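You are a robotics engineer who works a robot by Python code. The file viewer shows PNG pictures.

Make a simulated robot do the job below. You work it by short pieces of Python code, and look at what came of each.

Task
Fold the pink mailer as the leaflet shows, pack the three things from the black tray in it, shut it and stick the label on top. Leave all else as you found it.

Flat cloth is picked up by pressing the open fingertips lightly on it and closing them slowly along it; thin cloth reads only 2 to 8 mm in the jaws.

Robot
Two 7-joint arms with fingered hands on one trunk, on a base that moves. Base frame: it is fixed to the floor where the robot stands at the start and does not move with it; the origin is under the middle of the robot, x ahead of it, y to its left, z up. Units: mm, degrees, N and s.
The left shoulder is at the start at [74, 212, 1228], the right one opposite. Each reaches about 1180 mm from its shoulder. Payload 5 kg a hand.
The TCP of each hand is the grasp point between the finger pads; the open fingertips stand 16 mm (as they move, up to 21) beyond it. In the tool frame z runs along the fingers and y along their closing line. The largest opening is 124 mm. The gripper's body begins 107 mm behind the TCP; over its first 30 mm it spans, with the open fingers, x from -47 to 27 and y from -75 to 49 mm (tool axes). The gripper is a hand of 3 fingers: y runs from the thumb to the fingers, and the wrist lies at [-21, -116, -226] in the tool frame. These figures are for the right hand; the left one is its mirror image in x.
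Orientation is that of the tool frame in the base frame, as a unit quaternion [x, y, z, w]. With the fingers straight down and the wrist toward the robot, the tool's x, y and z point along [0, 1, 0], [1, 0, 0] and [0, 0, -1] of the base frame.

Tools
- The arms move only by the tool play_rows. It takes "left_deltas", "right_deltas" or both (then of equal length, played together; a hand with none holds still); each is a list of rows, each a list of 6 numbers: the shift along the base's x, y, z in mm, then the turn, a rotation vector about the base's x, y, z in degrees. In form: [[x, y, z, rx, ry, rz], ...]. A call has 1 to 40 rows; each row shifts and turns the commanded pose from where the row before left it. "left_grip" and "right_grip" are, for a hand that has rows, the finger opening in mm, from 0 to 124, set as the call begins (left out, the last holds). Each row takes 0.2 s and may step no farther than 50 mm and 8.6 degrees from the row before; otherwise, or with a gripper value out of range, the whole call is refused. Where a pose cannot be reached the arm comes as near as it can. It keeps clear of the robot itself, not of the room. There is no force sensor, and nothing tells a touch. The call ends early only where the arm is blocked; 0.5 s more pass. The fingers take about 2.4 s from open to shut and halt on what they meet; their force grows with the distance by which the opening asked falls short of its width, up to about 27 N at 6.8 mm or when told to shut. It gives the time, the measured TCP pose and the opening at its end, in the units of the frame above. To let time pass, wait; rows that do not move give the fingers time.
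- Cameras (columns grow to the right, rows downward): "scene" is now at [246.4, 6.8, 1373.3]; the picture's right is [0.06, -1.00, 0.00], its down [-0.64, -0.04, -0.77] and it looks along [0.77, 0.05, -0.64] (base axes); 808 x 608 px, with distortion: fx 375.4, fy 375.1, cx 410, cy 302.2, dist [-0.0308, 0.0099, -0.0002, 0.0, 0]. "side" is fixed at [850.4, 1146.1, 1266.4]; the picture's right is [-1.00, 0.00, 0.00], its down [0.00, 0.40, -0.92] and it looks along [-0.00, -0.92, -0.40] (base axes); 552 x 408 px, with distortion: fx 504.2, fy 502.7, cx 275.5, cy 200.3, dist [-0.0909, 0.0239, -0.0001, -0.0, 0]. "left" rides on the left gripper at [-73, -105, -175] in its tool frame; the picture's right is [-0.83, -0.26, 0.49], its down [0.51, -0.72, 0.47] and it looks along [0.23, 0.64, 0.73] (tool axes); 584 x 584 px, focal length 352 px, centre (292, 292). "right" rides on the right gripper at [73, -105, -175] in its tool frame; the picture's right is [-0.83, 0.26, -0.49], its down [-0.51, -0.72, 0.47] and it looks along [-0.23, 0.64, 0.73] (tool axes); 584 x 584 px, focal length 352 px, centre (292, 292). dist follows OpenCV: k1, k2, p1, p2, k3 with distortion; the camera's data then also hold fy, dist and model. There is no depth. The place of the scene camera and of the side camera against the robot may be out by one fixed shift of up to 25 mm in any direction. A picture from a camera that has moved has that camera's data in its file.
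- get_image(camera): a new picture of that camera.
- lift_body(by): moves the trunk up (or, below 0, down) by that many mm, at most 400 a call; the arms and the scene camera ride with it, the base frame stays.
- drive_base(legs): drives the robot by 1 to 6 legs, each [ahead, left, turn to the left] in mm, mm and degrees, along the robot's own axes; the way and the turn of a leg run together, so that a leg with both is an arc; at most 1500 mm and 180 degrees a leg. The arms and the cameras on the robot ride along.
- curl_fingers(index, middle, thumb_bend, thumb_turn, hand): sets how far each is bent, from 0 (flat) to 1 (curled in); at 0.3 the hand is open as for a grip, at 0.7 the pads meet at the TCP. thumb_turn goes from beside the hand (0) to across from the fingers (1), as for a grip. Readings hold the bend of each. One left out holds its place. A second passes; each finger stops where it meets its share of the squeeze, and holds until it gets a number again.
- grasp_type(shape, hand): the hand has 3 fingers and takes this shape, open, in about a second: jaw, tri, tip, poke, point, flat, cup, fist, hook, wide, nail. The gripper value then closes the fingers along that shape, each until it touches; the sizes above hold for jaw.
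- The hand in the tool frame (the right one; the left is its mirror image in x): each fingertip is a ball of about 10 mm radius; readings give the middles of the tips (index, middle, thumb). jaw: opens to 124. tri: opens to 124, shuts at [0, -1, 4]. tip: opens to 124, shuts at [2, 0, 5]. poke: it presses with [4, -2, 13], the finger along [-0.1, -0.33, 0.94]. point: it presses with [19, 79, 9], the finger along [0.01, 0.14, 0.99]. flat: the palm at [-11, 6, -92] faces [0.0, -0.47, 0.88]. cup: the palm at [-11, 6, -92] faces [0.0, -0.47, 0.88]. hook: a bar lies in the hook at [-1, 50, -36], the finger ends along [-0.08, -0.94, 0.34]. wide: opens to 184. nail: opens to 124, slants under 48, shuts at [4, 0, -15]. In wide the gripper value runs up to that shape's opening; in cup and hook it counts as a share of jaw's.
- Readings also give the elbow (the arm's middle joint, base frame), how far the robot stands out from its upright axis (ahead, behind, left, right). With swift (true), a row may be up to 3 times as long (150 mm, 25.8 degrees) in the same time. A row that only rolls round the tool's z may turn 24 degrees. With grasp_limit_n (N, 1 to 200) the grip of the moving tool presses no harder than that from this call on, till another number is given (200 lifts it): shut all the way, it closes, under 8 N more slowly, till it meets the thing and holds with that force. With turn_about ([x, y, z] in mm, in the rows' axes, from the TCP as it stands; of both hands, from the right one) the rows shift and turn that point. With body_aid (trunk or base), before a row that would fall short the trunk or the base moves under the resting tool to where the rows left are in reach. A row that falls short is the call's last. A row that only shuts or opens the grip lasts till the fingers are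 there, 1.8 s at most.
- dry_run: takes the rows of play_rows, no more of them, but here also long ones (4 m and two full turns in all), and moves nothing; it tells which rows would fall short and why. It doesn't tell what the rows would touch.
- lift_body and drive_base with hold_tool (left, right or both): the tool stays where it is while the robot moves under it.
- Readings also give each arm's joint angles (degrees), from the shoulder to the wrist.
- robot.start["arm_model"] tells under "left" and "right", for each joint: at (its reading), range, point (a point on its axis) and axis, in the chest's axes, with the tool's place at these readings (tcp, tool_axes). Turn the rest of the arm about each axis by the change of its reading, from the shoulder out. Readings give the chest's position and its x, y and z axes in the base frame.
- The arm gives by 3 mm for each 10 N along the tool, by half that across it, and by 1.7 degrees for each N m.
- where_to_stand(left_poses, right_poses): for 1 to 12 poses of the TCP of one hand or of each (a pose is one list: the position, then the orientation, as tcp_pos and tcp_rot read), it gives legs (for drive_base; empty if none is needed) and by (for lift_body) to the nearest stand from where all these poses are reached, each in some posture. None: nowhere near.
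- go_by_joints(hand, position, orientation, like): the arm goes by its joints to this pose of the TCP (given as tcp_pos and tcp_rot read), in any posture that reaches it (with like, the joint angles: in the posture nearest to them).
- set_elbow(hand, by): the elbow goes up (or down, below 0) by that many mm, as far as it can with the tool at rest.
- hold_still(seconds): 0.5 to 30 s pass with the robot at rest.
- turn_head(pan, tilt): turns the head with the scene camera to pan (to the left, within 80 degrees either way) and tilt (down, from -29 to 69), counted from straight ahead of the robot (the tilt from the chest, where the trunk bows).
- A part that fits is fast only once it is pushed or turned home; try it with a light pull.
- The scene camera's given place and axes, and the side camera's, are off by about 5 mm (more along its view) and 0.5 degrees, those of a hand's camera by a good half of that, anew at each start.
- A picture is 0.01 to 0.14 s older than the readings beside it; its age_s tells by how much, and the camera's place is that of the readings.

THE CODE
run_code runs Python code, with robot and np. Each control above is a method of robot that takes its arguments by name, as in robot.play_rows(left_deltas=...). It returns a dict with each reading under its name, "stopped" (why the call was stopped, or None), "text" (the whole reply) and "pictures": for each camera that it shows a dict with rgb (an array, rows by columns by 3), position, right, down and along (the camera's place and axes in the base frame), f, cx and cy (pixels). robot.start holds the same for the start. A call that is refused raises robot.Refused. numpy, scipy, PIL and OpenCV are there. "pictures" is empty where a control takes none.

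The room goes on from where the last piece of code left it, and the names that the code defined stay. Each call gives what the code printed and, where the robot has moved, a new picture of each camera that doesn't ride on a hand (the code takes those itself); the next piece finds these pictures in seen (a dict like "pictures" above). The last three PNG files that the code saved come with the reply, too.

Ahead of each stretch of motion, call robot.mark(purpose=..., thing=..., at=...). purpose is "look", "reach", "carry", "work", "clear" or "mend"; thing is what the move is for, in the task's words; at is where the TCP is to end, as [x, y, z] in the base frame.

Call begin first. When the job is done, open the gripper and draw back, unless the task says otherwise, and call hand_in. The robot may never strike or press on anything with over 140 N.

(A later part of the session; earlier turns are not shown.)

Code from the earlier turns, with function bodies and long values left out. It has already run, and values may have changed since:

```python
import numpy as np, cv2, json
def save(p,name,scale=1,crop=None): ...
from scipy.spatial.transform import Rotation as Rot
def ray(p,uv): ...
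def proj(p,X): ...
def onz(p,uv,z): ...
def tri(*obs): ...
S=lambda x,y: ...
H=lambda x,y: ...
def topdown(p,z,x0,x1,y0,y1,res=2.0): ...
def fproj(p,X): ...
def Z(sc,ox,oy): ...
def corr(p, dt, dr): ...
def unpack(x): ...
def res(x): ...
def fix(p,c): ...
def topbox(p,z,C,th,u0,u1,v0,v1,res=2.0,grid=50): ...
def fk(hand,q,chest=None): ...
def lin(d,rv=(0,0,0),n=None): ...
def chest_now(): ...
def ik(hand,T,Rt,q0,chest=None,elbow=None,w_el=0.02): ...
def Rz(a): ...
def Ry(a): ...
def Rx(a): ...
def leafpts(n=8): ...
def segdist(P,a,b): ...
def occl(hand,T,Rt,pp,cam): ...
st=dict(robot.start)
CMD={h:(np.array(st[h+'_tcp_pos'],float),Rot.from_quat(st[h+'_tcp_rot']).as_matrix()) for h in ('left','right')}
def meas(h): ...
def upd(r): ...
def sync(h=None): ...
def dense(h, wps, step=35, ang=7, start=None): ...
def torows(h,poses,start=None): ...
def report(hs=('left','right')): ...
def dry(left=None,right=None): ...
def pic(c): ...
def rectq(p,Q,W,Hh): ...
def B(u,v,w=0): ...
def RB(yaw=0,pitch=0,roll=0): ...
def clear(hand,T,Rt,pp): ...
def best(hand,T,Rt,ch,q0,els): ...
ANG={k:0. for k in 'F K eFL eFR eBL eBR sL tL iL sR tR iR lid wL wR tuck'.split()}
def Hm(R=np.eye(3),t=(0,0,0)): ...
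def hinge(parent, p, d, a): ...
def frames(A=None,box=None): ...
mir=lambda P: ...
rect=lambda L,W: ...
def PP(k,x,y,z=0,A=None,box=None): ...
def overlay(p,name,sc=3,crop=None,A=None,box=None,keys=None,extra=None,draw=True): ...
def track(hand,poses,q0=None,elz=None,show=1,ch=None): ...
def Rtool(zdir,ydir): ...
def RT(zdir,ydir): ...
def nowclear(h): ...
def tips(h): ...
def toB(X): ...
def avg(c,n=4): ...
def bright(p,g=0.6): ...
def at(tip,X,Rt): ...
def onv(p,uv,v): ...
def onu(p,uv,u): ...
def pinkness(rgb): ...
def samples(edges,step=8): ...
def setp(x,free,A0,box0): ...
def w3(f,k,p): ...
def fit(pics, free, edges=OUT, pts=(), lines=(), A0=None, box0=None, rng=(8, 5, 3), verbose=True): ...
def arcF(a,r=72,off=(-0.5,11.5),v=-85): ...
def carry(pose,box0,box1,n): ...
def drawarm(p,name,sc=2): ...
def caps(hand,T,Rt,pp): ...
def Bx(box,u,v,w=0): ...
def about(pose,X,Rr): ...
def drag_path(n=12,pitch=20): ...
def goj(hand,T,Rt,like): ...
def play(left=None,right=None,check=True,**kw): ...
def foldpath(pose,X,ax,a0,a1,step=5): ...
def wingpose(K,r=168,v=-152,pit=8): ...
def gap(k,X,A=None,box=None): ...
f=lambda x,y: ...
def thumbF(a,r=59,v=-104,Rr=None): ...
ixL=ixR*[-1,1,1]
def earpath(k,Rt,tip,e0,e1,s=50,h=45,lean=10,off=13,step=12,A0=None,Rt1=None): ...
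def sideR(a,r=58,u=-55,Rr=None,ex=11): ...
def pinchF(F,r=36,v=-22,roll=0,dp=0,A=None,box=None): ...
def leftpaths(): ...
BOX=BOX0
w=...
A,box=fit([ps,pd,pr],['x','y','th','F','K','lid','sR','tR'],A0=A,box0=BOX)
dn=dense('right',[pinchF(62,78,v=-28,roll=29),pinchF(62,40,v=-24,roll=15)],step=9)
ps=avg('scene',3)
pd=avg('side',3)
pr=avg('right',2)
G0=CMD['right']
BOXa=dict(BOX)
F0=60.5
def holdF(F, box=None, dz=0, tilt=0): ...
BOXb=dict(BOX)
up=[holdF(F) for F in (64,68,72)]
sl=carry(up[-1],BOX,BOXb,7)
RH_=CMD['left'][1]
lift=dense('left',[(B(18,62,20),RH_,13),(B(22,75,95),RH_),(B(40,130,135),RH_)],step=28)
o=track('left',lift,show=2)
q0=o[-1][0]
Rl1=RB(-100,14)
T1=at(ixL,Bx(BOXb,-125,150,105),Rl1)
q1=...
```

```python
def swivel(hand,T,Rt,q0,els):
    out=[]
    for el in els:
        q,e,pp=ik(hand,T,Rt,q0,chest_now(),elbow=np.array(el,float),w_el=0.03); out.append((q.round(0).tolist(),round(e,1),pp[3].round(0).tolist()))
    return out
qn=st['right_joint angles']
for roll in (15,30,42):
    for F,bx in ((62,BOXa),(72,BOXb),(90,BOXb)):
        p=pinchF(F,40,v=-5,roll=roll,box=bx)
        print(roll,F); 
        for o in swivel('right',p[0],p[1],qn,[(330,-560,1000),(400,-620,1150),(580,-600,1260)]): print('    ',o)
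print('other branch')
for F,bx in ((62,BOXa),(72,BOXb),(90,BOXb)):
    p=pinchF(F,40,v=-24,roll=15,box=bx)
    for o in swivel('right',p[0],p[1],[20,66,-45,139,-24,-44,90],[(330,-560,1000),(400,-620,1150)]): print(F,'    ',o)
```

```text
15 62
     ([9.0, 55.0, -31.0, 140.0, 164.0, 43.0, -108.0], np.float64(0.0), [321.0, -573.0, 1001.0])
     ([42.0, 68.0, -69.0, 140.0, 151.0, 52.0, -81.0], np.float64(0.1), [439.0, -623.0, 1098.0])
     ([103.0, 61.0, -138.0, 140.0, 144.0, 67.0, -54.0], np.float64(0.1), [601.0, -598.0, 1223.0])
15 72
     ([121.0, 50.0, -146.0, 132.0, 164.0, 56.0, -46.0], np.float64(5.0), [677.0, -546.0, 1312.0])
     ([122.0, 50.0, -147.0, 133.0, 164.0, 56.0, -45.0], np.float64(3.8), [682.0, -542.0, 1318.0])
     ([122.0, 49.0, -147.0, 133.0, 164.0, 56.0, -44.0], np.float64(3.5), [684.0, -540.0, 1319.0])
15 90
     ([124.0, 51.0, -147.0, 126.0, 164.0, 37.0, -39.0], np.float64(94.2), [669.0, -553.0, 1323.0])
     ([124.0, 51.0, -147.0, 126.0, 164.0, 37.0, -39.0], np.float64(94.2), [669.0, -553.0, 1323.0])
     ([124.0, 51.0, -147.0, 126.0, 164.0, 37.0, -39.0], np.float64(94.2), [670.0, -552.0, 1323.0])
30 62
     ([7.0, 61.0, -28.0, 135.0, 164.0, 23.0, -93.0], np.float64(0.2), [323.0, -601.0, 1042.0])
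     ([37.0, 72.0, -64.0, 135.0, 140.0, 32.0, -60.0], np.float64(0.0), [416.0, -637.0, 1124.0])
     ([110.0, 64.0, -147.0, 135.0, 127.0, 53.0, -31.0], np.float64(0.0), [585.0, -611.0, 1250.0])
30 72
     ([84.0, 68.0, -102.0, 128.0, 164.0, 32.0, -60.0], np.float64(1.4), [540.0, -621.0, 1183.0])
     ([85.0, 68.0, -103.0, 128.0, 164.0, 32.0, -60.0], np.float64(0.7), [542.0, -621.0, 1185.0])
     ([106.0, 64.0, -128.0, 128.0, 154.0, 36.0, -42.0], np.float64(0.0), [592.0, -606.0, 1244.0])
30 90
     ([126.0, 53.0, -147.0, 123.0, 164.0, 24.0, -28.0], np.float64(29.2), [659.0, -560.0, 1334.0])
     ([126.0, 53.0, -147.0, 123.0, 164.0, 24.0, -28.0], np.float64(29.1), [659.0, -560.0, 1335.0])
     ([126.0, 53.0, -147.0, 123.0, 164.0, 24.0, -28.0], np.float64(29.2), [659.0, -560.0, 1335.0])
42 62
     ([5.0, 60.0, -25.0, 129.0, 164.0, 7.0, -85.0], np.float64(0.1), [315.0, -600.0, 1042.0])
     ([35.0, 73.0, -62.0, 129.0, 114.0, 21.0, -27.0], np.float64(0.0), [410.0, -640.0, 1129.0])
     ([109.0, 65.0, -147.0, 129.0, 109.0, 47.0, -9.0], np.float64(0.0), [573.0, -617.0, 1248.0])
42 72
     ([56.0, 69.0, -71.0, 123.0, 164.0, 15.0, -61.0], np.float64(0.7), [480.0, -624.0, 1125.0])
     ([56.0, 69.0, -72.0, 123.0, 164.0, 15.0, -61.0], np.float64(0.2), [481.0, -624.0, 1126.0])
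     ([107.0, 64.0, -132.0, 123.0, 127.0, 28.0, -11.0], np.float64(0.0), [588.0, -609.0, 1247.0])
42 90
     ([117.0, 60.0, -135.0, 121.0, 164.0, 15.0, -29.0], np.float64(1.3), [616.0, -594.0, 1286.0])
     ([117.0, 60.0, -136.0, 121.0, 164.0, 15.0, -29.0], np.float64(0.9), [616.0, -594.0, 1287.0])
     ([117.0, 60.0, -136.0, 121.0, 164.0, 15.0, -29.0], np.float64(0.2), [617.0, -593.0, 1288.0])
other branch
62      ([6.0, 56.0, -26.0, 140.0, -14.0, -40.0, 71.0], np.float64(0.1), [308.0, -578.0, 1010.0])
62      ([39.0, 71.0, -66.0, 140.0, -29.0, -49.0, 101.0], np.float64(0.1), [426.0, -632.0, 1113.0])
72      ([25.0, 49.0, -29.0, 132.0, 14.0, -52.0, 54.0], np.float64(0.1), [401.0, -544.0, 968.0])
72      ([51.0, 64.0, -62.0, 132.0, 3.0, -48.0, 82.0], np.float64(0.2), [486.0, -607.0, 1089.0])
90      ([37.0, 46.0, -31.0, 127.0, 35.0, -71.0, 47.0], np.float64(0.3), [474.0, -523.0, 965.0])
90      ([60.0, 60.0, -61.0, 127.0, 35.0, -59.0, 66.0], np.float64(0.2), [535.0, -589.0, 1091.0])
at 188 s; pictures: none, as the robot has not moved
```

```python
def jpath(hand,q0,q1,pts,n=9,box=None):
    box=box or BOX
    for t in np.linspace(0,1,n):
        q=np.array(q0)+(np.array(q1)-np.array(q0))*t; T,Rr,pp=fk(hand,q)
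        print(round(t,2),[(Rz(-box['th'])@(T+Rr@np.array(x,float)-box['C'])).round(0).tolist() for x in pts],clear(hand,T,Rr,pp))
pA=pinchF(62,125,v=-50,roll=42)
upA=dense('right',[pinchF(62,80,v=-30,roll=26),pA],step=25)
o=track('right',upA,show=2); qA=o[-1][0]
pB=pinchF(62,118,v=-40,roll=38)
for el in ([330,-620,1100],[370,-650,1170]):
    qB,e,pp=ik('right',pB[0],pB[1],[qA[0],qA[1],qA[2],qA[3],qA[4]-180,-qA[5],qA[6]+180],chest_now(),elbow=np.array(el,float)); print(qB.round(0),e,pp[3].round(0))
    jpath('right',qA,qB,[(0,25,5),(0,-25,5),(73,-105,-175)])
print('left cam',toB(meas('left')[0]+meas('left')[1]@[-73,-105,-175]))
```

```text
0 [ 775. -142.  875.] [ 16.  69. -40. 140. 155.  38. -85.] 0.0 [ 364. -631. 1099.] {}
2 [ 760. -153.  906.] [  2.  74. -24. 140. 149.  23. -68.] 0.0 [ 338. -649. 1146.] {}
4 [ 748. -168.  933.] [-17.  70.  -1. 138. 144.   6. -57.] 0.0 [ 281. -641. 1140.] {}
[-12.  70.  -6. 139. -22. -12. 105.] 0.0284661021060399 [ 290. -640. 1131.]
0.0 [[-113.0, -47.0, 118.0], [-157.0, -47.0, 95.0], [-314.0, -113.0, 218.0]] {}
0.12 [[-120.0, -33.0, 126.0], [-164.0, -35.0, 102.0], [-319.0, -111.0, 221.0]] {}
0.25 [[-129.0, -22.0, 127.0], [-173.0, -25.0, 103.0], [-324.0, -109.0, 222.0]] {}
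0.38 [[-137.0, -14.0, 122.0], [-181.0, -19.0, 99.0], [-327.0, -106.0, 221.0]] {}
0.5 [[-142.0, -11.0, 113.0], [-186.0, -17.0, 91.0], [-328.0, -103.0, 220.0]] {}
0.62 [[-141.0, -14.0, 104.0], [-186.0, -20.0, 83.0], [-326.0, -100.0, 217.0]] {}
0.75 [[-134.0, -20.0, 99.0], [-179.0, -25.0, 78.0], [-322.0, -96.0, 215.0]] {}
0.88 [[-123.0, -29.0, 101.0], [-168.0, -32.0, 79.0], [-317.0, -93.0, 214.0]] {}
1.0 [[-110.0, -37.0, 112.0], [-154.0, -37.0, 88.0], [-312.0, -90.0, 216.0]] {}
[ -4.  80. -19. 139. -51. -19. 139.] 0.01833885644593681 [ 344. -660. 1188.]
0.0 [[-113.0, -47.0, 118.0], [-157.0, -47.0, 95.0], [-314.0, -113.0, 218.0]] {}
0.12 [[-126.0, -26.0, 123.0], [-170.0, -29.0, 99.0], [-321.0, -110.0, 221.0]] {}
0.25 [[-142.0, -10.0, 116.0], [-186.0, -16.0, 94.0], [-327.0, -107.0, 221.0]] {}
0.38 [[-154.0, -3.0, 100.0], [-199.0, -12.0, 81.0], [-329.0, -103.0, 218.0]] {}
0.5 [[-159.0, -5.0, 83.0], [-205.0, -15.0, 66.0], [-328.0, -99.0, 214.0]] {}
0.62 [[-153.0, -15.0, 71.0], [-200.0, -24.0, 55.0], [-324.0, -95.0, 210.0]] {}
0.75 [[-140.0, -28.0, 70.0], [-187.0, -34.0, 54.0], [-318.0, -92.0, 207.0]] {}
0.88 [[-123.0, -37.0, 84.0], [-169.0, -40.0, 64.0], [-313.0, -90.0, 209.0]] {}
1.0 [[-110.0, -37.0, 112.0], [-154.0, -37.0, 88.0], [-312.0, -90.0, 216.0]] {}
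left cam [-59.7 175.6 183.6]
at 188 s; pictures: none, as the robot has not moved
```

```python
robot.mark(purpose='mend',thing="mailer's front wall",at=[float(x) for x in pA[0]])
r=play(right=[CMD['right']]*2+upA,rg=26)
qA=np.array(st['right_joint angles'])
el=np.array(st['right_elbow'])
qB,e,pp=ik('right',pB[0],pB[1],[qA[0],qA[1],qA[2],qA[3],qA[4]-180,-abs(qA[5]),qA[6]+180],chest_now(),elbow=el+[0,0,-15]); print(qB.round(0),e,pp[3].round(0))
jpath('right',qA,qB,[(0,25,5),(0,-25,5),(73,-105,-175)])
```

```text
right tcp [ 745.6 -169.2  933.1] err [-2.2 -0.9  0.4] [-0.2 -0.1  0.1] grip 25.2 elbow [341.7, -664.6, 1207.0] q [-13.2, 81.3, -10.1, 137.7, 108.2, 16.0, -17.5]
[ -3.  80. -20. 139. -52. -19. 139.] 0.009749416424590067 [ 346. -661. 1190.]
0.0 [[-115.0, -48.0, 119.0], [-159.0, -48.0, 95.0], [-315.0, -114.0, 219.0]] {}
0.12 [[-136.0, -22.0, 124.0], [-180.0, -26.0, 101.0], [-326.0, -113.0, 223.0]] {}
0.25 [[-156.0, -5.0, 116.0], [-201.0, -13.0, 95.0], [-334.0, -112.0, 224.0]] {}
0.38 [[-171.0, 2.0, 101.0], [-216.0, -9.0, 82.0], [-338.0, -109.0, 221.0]] {}
0.5 [[-174.0, -1.0, 84.0], [-220.0, -13.0, 68.0], [-336.0, -105.0, 217.0]] {}
0.62 [[-167.0, -11.0, 72.0], [-214.0, -21.0, 57.0], [-332.0, -100.0, 212.0]] {}
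0.75 [[-150.0, -23.0, 71.0], [-197.0, -31.0, 55.0], [-324.0, -96.0, 209.0]] {}
0.88 [[-129.0, -33.0, 84.0], [-175.0, -37.0, 65.0], [-317.0, -92.0, 210.0]] {}
1.0 [[-110.0, -37.0, 112.0], [-154.0, -37.0, 88.0], [-312.0, -90.0, 216.0]] {}
at 191 s; pictures: scene, side
```

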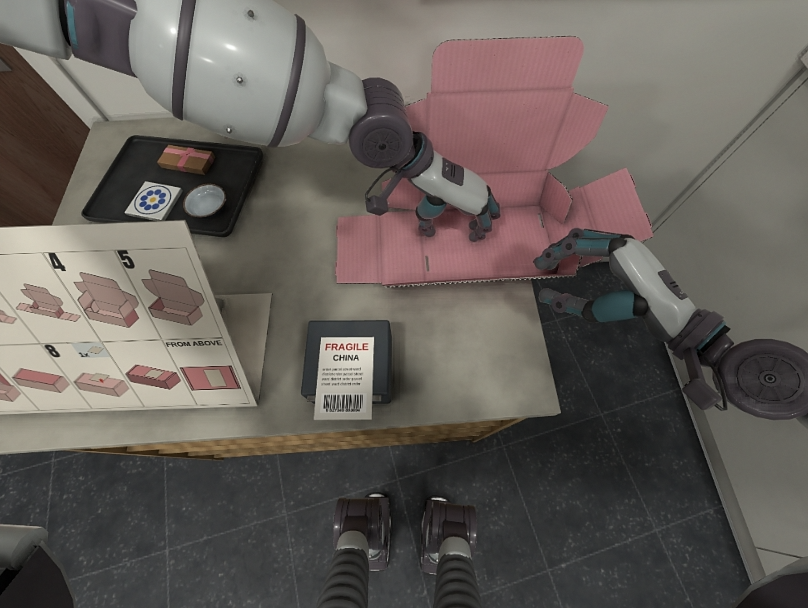

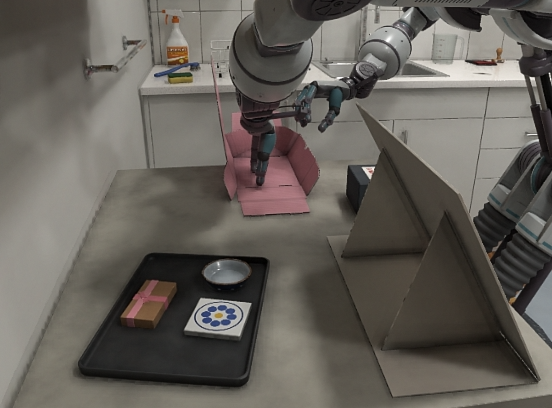

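```python
pB=pinchF(62,130,v=-40,roll=40)
qB,e,pp=ik('right',pB[0],pB[1],[-12,70,-6,139,-22,-12,105],chest_now(),elbow=np.array([290,-640,1135.])); print(qB.round(0),e,pp[3].round(0))
jpath('right',qA,qB,[(-16,25,5),(0,-25,5),(73,-105,-175)])
r=goj('right',pB[0],pB[1],qB)
ps=avg('scene',3); pd=avg('side',3); pr=avg('right',2)
A=dict(ANG); A['F']=58
overlay(pd,'b.png',sc=5,crop=(200,80,340,230),A=A); overlay(pr,'c.png',sc=2,A=A)
```

```text
[-15.  70.  -3. 140. -24. -10. 109.] 0.0051571232085232885 [ 284. -641. 1138.]
0.0 [[-110.0, -60.0, 110.0], [-159.0, -48.0, 95.0], [-315.0, -114.0, 219.0]] {}
0.12 [[-121.0, -39.0, 121.0], [-171.0, -30.0, 106.0], [-323.0, -113.0, 224.0]] {}
0.25 [[-133.0, -23.0, 124.0], [-183.0, -18.0, 110.0], [-330.0, -112.0, 227.0]] {}
0.38 [[-143.0, -14.0, 121.0], [-193.0, -10.0, 108.0], [-334.0, -110.0, 228.0]] {}
0.5 [[-147.0, -11.0, 114.0], [-198.0, -9.0, 102.0], [-335.0, -108.0, 227.0]] {}
0.62 [[-146.0, -15.0, 107.0], [-197.0, -12.0, 95.0], [-333.0, -104.0, 225.0]] {}
0.75 [[-138.0, -23.0, 102.0], [-189.0, -18.0, 91.0], [-329.0, -101.0, 224.0]] {}
0.88 [[-126.0, -35.0, 104.0], [-176.0, -27.0, 91.0], [-323.0, -98.0, 223.0]] {}
1.0 [[-111.0, -49.0, 113.0], [-160.0, -37.0, 99.0], [-317.0, -97.0, 225.0]] {}
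None
right tcp [ 744.  -159.2  937.6] err [-0.2 -0.6  0.5] [ 0.1 -0.2 -0.1] grip 25.2 elbow [284.7, -640.1, 1137.6] q [-15.4, 69.8, -2.7, 139.8, -24.0, -9.6, 109.2]
b.png crop (200, 80, 340, 230) sc 5
c.png crop (31, 86, 584, 484) sc 2
at 195 s; pictures: scene, side, b.png, c.png
```

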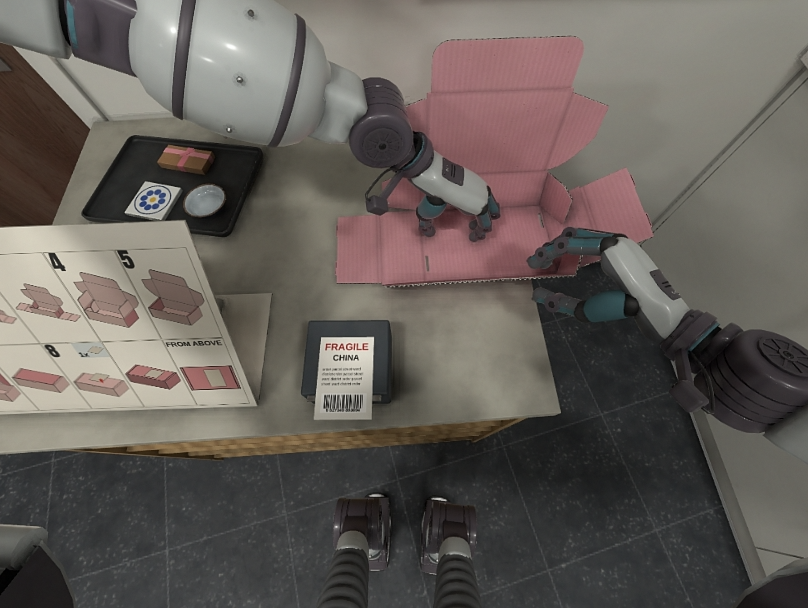

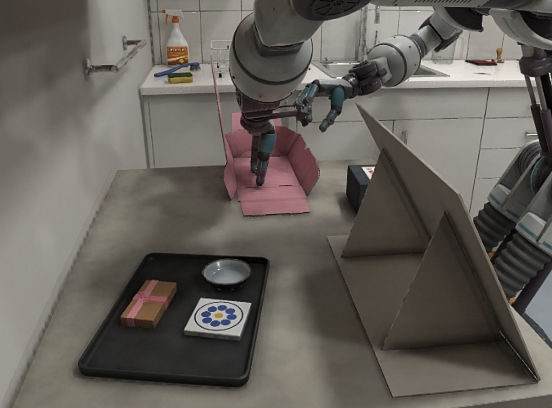

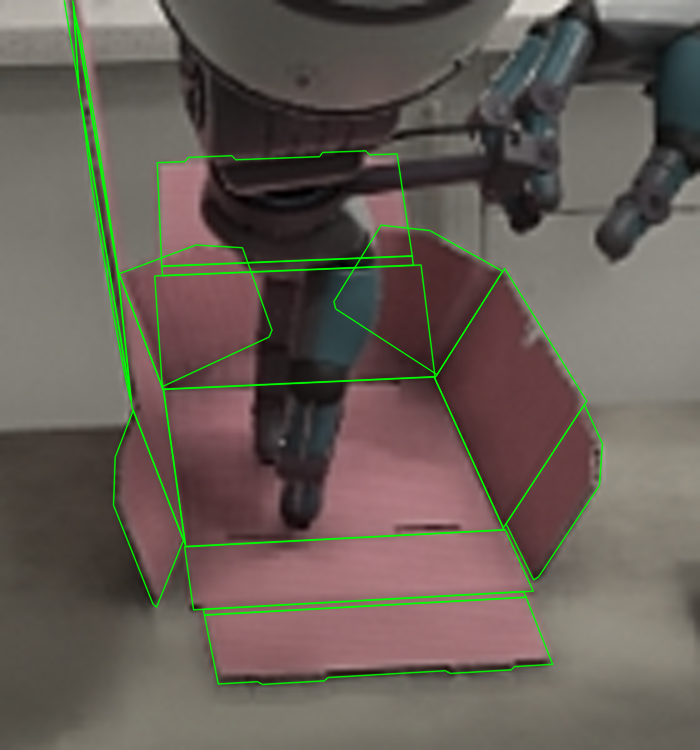

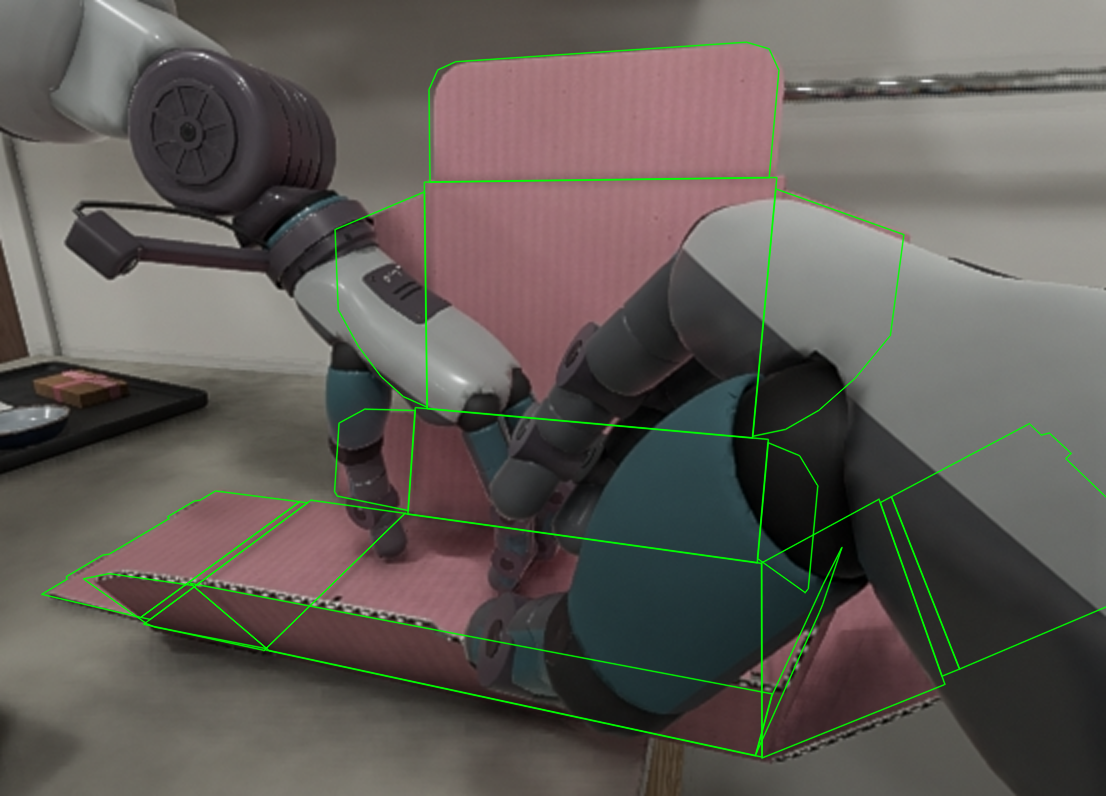

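```python
ANG['F']=60
dn=dense('right',[pinchF(60,85,v=-26,roll=25),pinchF(60,40,v=-22,roll=13)],step=18)
robot.mark(purpose='reach',thing="mailer's front wall",at=[float(x) for x in dn[-1][0]])
r=play(right=dn)
r=play(right=[dn[-1]],rg=0)
G0=CMD['right']; F0=60
up=[holdF(F) for F in (64,68,72)]
sl=carry(up[-1],BOX,BOXb,7)
d=dry(right=up+sl+[holdF(72,BOXb,tilt=t) for t in (4,8,4,0)]+[holdF(F,BOXb) for F in(78,84,90)])
o=track('right',up+sl+[holdF(F,BOXb) for F in(78,84,90)],show=4)
```

```text
right tcp [ 782.1 -134.7  858.1] err [-0.8  1.2  1.2] [ 0.2 -0.   0.1] grip 25.2 elbow [336.3, -594.1, 1031.4] q [11.0, 59.8, -35.3, 139.9, -24.8, -43.7, 81.5]
right tcp [ 782.5 -135.   857.7] err [-0.4  0.9  0.8] [ 0.2 -0.2  0.1] grip 2.1 elbow [336.3, -594.1, 1031.4] q [10.9, 59.8, -35.2, 139.8, -24.9, -43.6, 81.5]
every row is in reach
right fingertips at the last pose, as now bent (base frame): [[890.0, -113.0, 861.0], [894.0, -136.0, 855.0], [875.0, -124.0, 861.0]]
0 [ 785. -136.  858.] [ 14.  60. -36. 141. -16. -47.  76.] 0.0 [ 350. -597. 1032.] {}
4 [ 810. -133.  861.] [ 23.  58. -37. 139.   3. -53.  67.] 0.0 [ 391. -589. 1023.] {}
8 [ 862. -126.  861.] [ 31.  55. -39. 134.   8. -53.  63.] 0.0 [ 428. -571. 1005.] {}
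12 [ 883. -124.  863.] [ 43.  50. -39. 128.  33. -69.  53.] 0.0 [ 500. -546. 1000.] {}
at 199 s; pictures: scene, side
```

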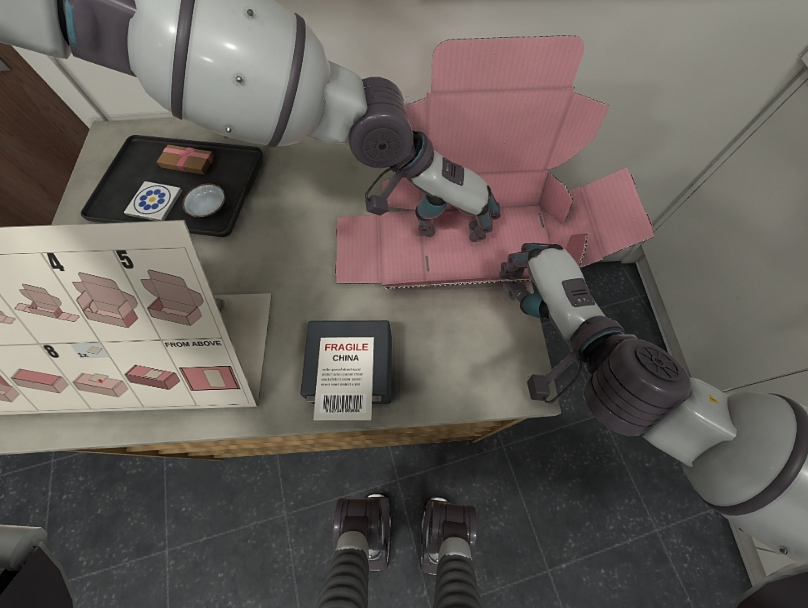

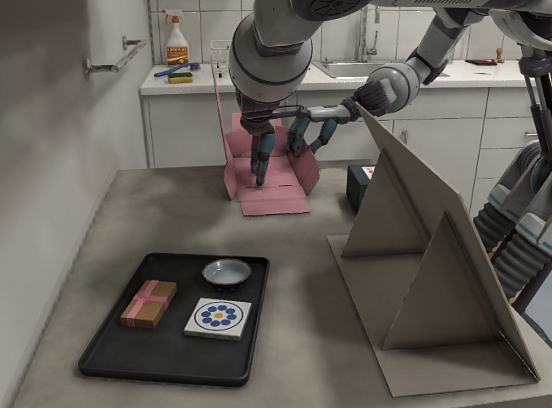

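```python
robot.mark(purpose='carry',thing="pink mailer",at=[float(x) for x in sl[-1][0]])
Lw=[CMD['left']]*3+lift
Rw=up+[up[-1]]*5+sl
r=play(left=Lw,right=Rw)
BOX=dict(BOXb); ANG['F']=71
ps=avg('scene',3); pd=avg('side',3); pr=avg('right',2); pl=avg('left',2)
A,box=fit([ps,pd,pr,pl],['x','y','th','F','K','lid','sR','eFL','eBL'],rng=(12,8,5,3))
overlay(ps,'a.png',sc=4,A=A,box=box,crop=(300,10,680,300)); overlay(pd,'b.png',sc=5,A=A,box=box,crop=(160,30,340,230)); overlay(pr,'c.png',sc=2,A=A,box=box)
```

```text
left tcp [902.5  29.5 958.7] err [ 0.4 -1.9  0.7] [ 0.   0.2 -0.2] grip 60.4 elbow [732.1, 517.5, 1355.2] q [124.4, 40.4, -118.8, 113.7, 104.1, -31.4, -29.3]
right tcp [ 870.  -125.   861.4] err [-0.1  0.5  0.8] [-0.2 -0.1  0. ] grip 1.6 elbow [446.8, -580.3, 1020.5] q [35.0, 56.5, -43.0, 132.9, 7.5, -52.8, 66.3]
pose [956.9 -93.1 823. ] 6.3 {'F': 75.6, 'K': 76.2, 'lid': 7.1, 'sR': 39.6, 'eFL': -0.6, 'eBL': -16.0} rms 0.64 [92, 104, 45, 89]
a.png crop (300, 10, 680, 300) sc 4
b.png crop (160, 30, 340, 230) sc 5
c.png crop (0, 0, 584, 462) sc 2
at 203 s; pictures: scene, side, a.png, b.png, c.png
```

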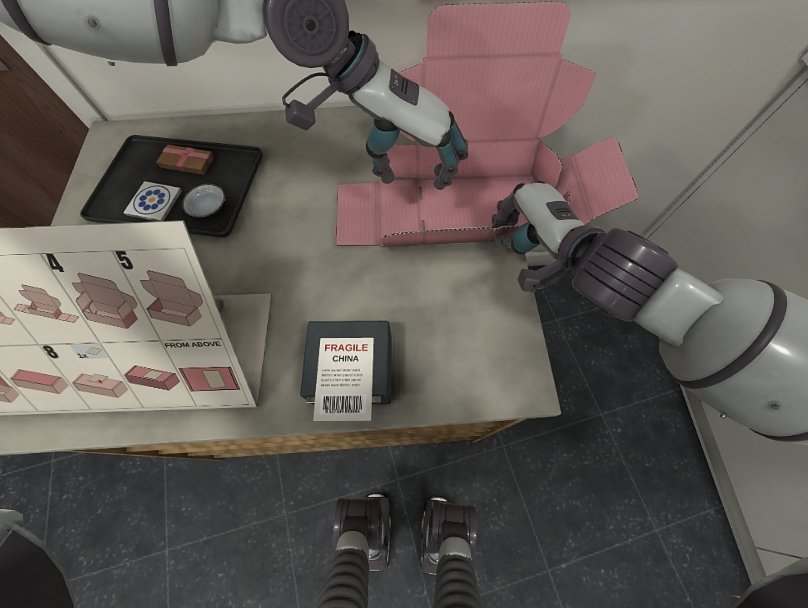

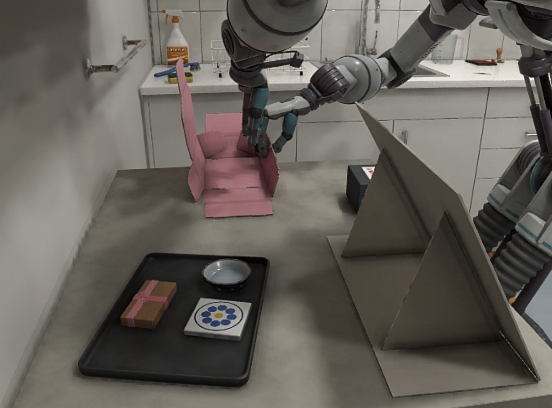

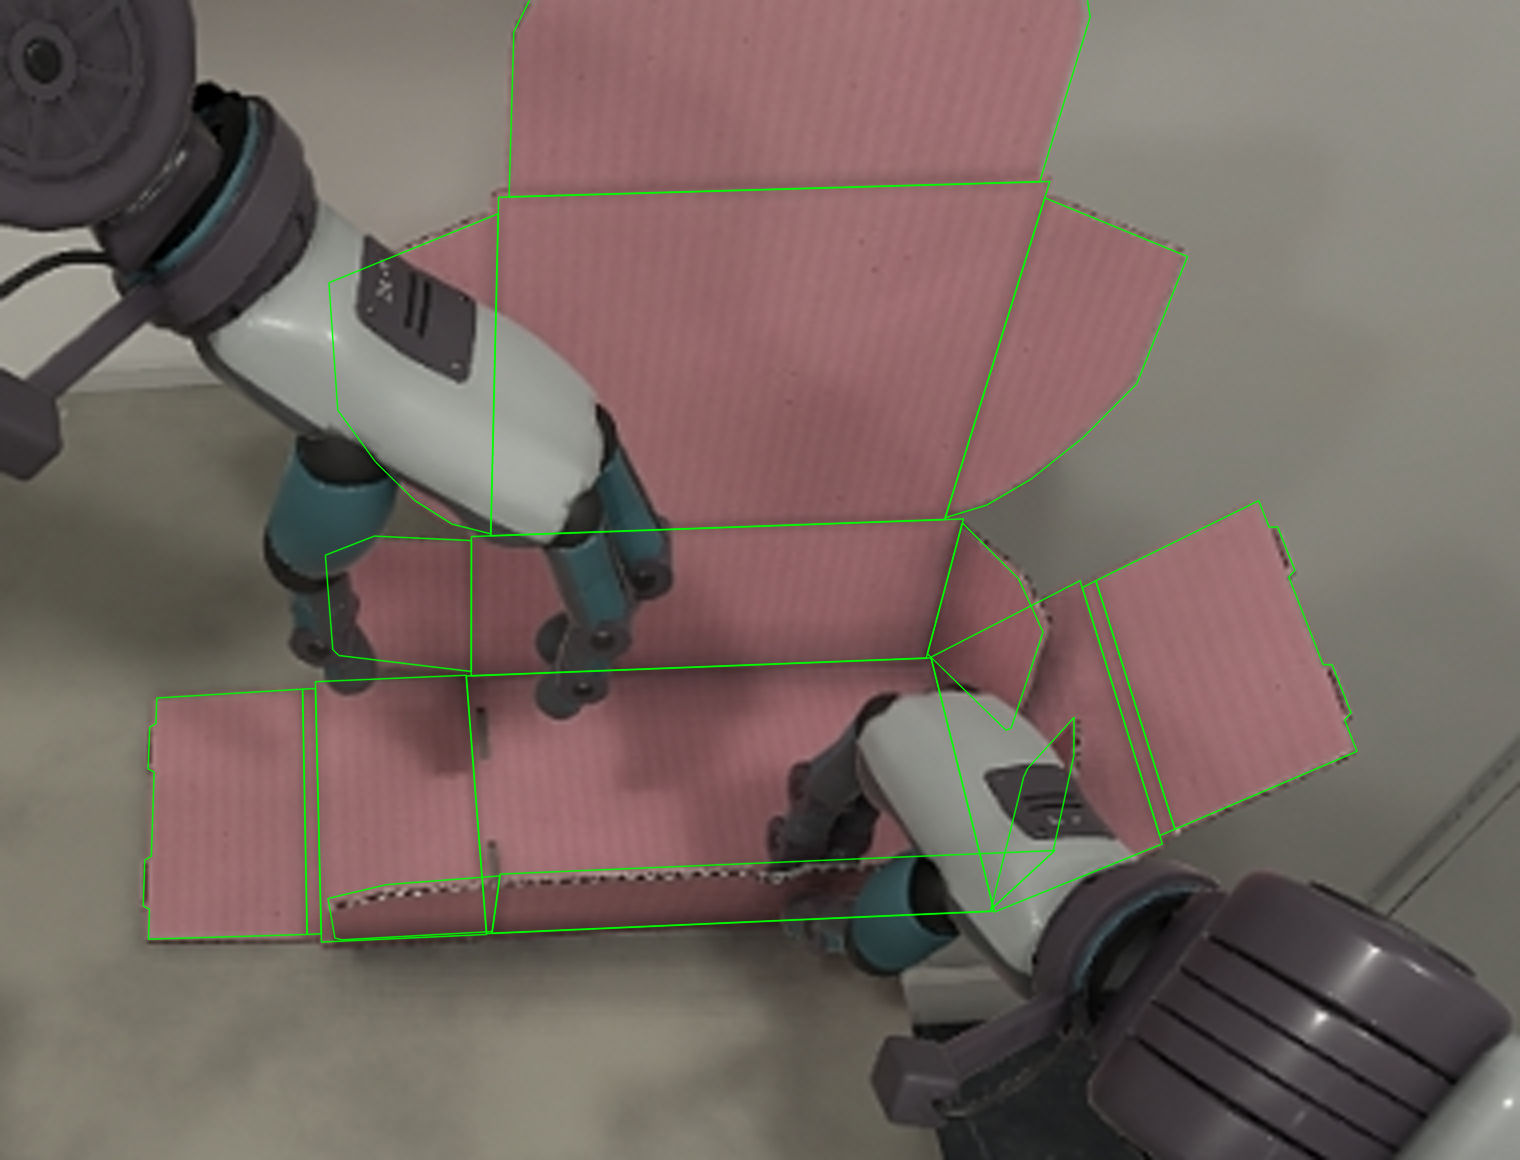

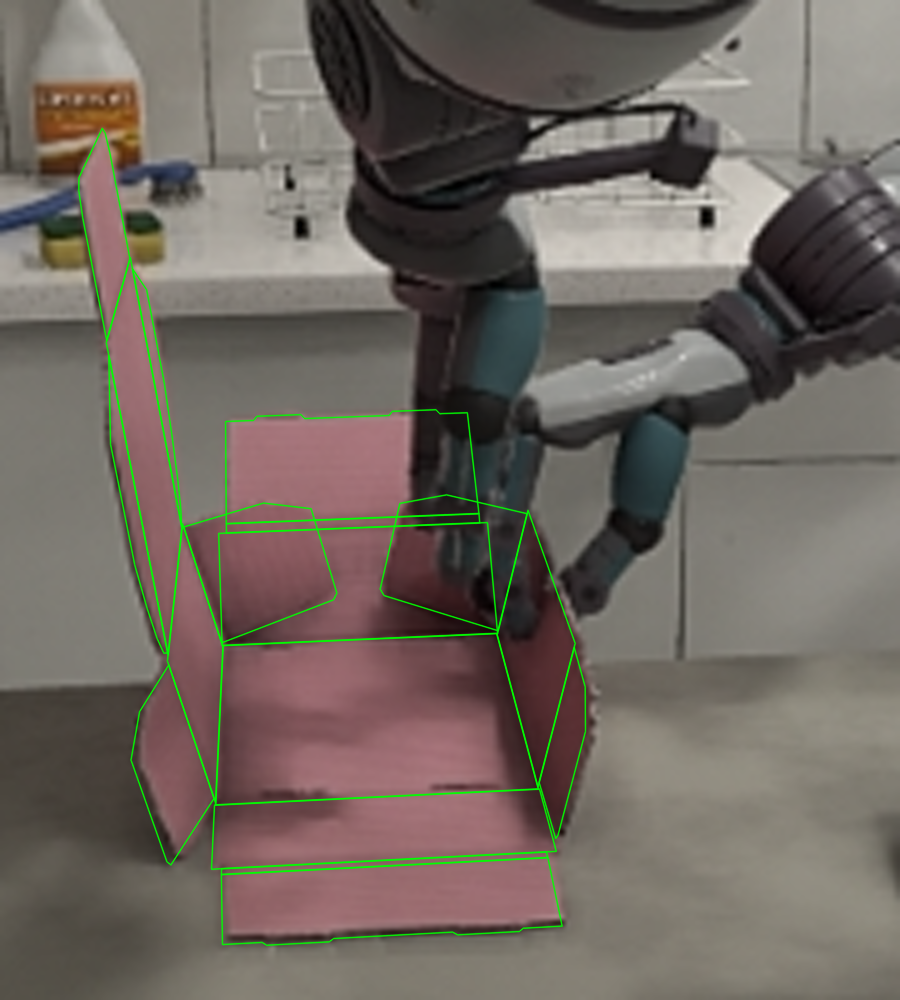

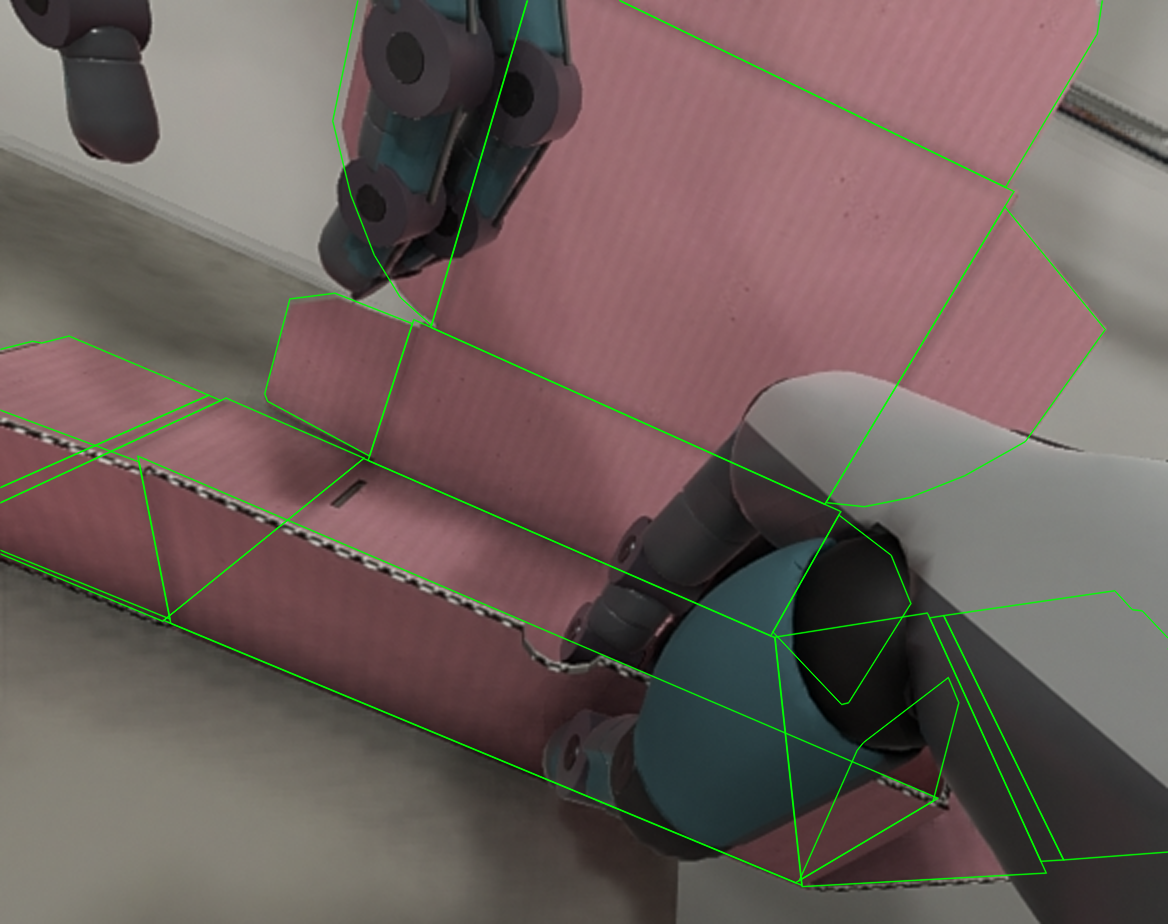

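```python
BOX['C']=np.array([957.,-93.1,823.]); BOX['th']=6.4
ANG.update(F=72,K=75,lid=8,sR=40,eFL=-1,eBL=-15)
Hd=(CMD['right'][0]+[0,0,-6],CMD['right'][1]); HOLD0=CMD['right']
robot.mark(purpose='work',thing="pink mailer (hold it down)",at=[float(x) for x in Hd[0]])
r=play(right=dense('right',[Hd],step=3))
Rl1=RB(-98,14); Rl2=RB(-80,16)
T1=at(ixL,B(-120,152,105),Rl1)
robot.mark(purpose='reach',thing="mailer's left front ear",at=[float(x) for x in T1[0]])
r=upd(robot.grasp_type(shape='point',hand='left')); print(st['left_fingertips'])
q1,e,pp=ik('left',T1[0],T1[1],[129,50,-138,115,-22,24,88],chest_now(),elbow=np.array([690,560,1370.])); print(q1.round(0),e,pp[3].round(0))
jpath('left',st['left_joint angles'],q1,[ixL,(-73,-105,-175)])
pf=earpath('eFL',Rl1,ixL,-12,135,h=42,lean=1,Rt1=RB(-88,15))
app=dense('left',[at(ixL,B(-122,160,55),Rl1),pf[0]],start=T1,step=25)
pb=earpath('eBL',Rl2,ixL,-26,133,h=42,lean=4)
mid=dense('left',[at(ixL,B(-40,120,56),RB(-87,15)),at(ixL,B(-35,160,57),RB(-86,15)),at(ixL,B(5,192,55),RB(-84,16)),at(ixL,B(80,210,46),Rl2),at(ixL,B(120,204,42),Rl2),at(ixL,B(130,180,38),Rl2),pb[0]],start=pf[-1],step=32)
o=track('left',app+pf[1:]+mid+pb[1:],q0=q1,show=4)
```

```text
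right tcp [ 869.6 -124.7  861.3] err [-0.5  0.8  6.7] [-0.1 -0.6  0. ] grip 1.7 elbow [443.5, -576.5, 1021.4] q [34.6, 56.3, -42.9, 132.7, 6.8, -52.3, 66.4]
[[-19.4, 79.8, -0.9], [13.5, -10.1, -63.6], [-32.8, 44.9, -28.2]]
[ 132.   48. -143.  116.  -11.   22.   79.] 0.012303344379454972 [ 679.  572. 1380.]
0.0 [[-67.0, 50.0, 137.0], [-119.0, 241.0, 305.0]] {}
0.12 [[-22.0, 55.0, 132.0], [-112.0, 245.0, 284.0]] {}
0.25 [[8.0, 59.0, 137.0], [-106.0, 252.0, 268.0]] {'leaf': (118, 'bulb')}
0.38 [[20.0, 61.0, 146.0], [-103.0, 262.0, 256.0]] {'leaf': (112, 'bulb')}
0.5 [[14.0, 65.0, 154.0], [-105.0, 276.0, 247.0]] {'leaf': (105, 'bulb')}
0.62 [[-7.0, 73.0, 155.0], [-111.0, 295.0, 240.0]] {'leaf': (98, 'bulb')}
0.75 [[-40.0, 89.0, 148.0], [-121.0, 320.0, 234.0]] {'leaf': (90, 'cam')}
0.88 [[-79.0, 114.0, 131.0], [-132.0, 348.0, 230.0]] {'leaf': (68, 'cam')}
1.0 [[-120.0, 152.0, 105.0], [-143.0, 380.0, 228.0]] {'leaf': (51, 'cam')}
0 [841. 125. 890.] [ 130.   48. -143.  115.  -11.   22.   77.] 0.0 [ 682.  572. 1369.] {'leaf': (60, 'cam')}
4 [856. 138. 837.] [ 123.   47. -141.  109.   -8.   23.   71.] 0.0 [ 692.  569. 1330.] {'leaf': (50, 'bulb')}
8 [890. 138. 849.] [ 123.   47. -139.  106.   -7.   23.   73.] 0.0 [ 696.  565. 1332.] {'leaf': (68, 'bulb')}
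12 [912. 110. 856.] [ 123.   44. -137.  105.   -6.   20.   77.] 0.0 [ 711.  549. 1330.] {'leaf': (79, 'bulb')}
16 [906.  70. 854.] [ 121.   42. -135.  108.   -5.   13.   79.] 0.0 [ 725.  533. 1325.] {'leaf': (72, 'bulb')}
20 [925. 160. 855.] [ 123.   49. -138.  105.   -3.   20.   74.] 0.0 [ 682.  579. 1328.] {'leaf': (69, 'bulb')}
24 [1009.  204.  845.] [ 119.   48. -135.   91.   -0.   27.   74.] 0.0 [ 695.  568. 1309.] {'leaf': (101, 'bulb')}
28 [1055.  154.  831.] [ 115.   40. -131.   84.   -0.   27.   77.] 0.0 [ 735.  522. 1286.] {}
32 [1017.  162.  841.] [ 118.   44. -133.   91.   -0.   24.   76.] 0.0 [ 715.  547. 1301.] {'leaf': (108, 'bulb')}
36 [985. 140. 849.] [ 119.   45. -134.   98.   -1.   19.   77.] 0.0 [ 709.  553. 1311.] {'leaf': (92, 'bulb')}
40 [980. 101. 854.] [ 119.   42. -133.   99.   -1.   15.   79.] 0.0 [ 724.  536. 1313.] {'leaf': (94, 'bulb')}
42 [990.  82. 853.] [ 119.   40. -132.   98.   -1.   14.   80.] 0.0 [ 735.  521. 1310.] {'leaf': (101, 'bulb')}
at 205 s; pictures: scene, side
```

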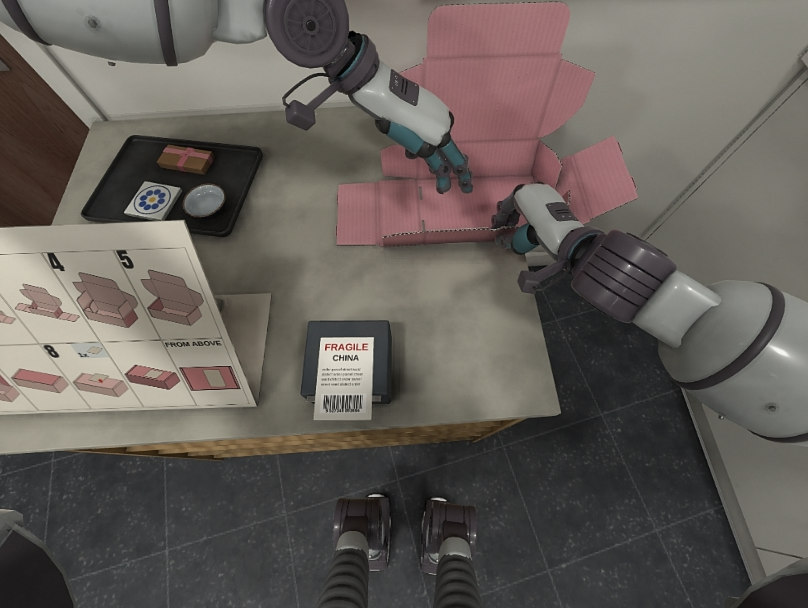

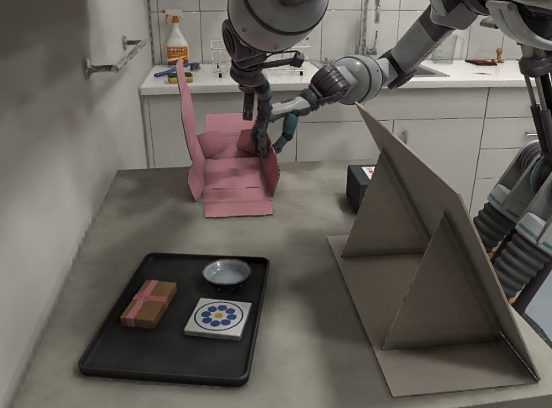

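```python
r=goj('left',T1[0],T1[1],q1); print(nowclear('left'),st['left_fingertips'])
robot.mark(purpose='work',thing="mailer's left front ear",at=[float(x) for x in pf[-1][0]])
r=play(left=app+pf[1:3]); print(nowclear('left'))
if nowclear('left')['leaf'][0]>25:
    r=play(left=pf[3:]); print(nowclear('left'))
ps=avg('scene',3); pd=avg('side',3); pr=avg('right',2); pl=avg('left',2)
A=dict(ANG); A['eFL']=135
A,box=fit([ps,pd,pr,pl],['x','y','th','K','lid','sR','eBL'],A0=A)
overlay(ps,'a.png',sc=4,A=A,box=box,crop=(300,100,680,300)); overlay(pd,'b.png',sc=5,A=A,box=box,crop=(160,80,340,230)); overlay(pr,'c.png',sc=2,A=A,box=box)
```

```text
None
left tcp [841.6 122.3 906.8] err [0.  0.4 0.3] [-0.  -0.1 -0. ] grip 0.0 elbow [682.0, 568.6, 1381.9] q [133.0, 47.6, -143.5, 115.7, -10.5, 22.5, 78.2]
{'leaf': (50, 'cam')} [[-17.7, 76.3, -0.1], [14.4, -8.6, -68.8], [-23.3, 38.2, -32.7]]
left tcp [863.  140.4 839.9] err [-1.3 -0.4 -0.3] [0.1 0.1 0. ] grip 0.0 elbow [678.0, 584.6, 1303.0] q [118.2, 50.6, -133.2, 108.1, -22.1, 24.5, 83.4]
{'leaf': (44, 'bulb')}
left tcp [903.9  72.7 853.4] err [-1.9  2.5 -1. ] [-0.2  0.2  0. ] grip 0.0 elbow [716.8, 543.8, 1307.6] q [117.9, 44.0, -131.2, 107.4, -17.9, 13.9, 89.7]
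{'leaf': (64, 'bulb')}
pose [961.  -96.3 823. ] 3.52 {'K': 75.0, 'lid': 8.2, 'sR': 39.7, 'eBL': -14.7} rms 0.53 [101, 86, 43, 61]
a.png crop (300, 100, 680, 300) sc 4
b.png crop (160, 80, 340, 230) sc 5
c.png crop (0, 0, 584, 463) sc 2
at 213 s; pictures: scene, side, a.png, b.png, c.png
```

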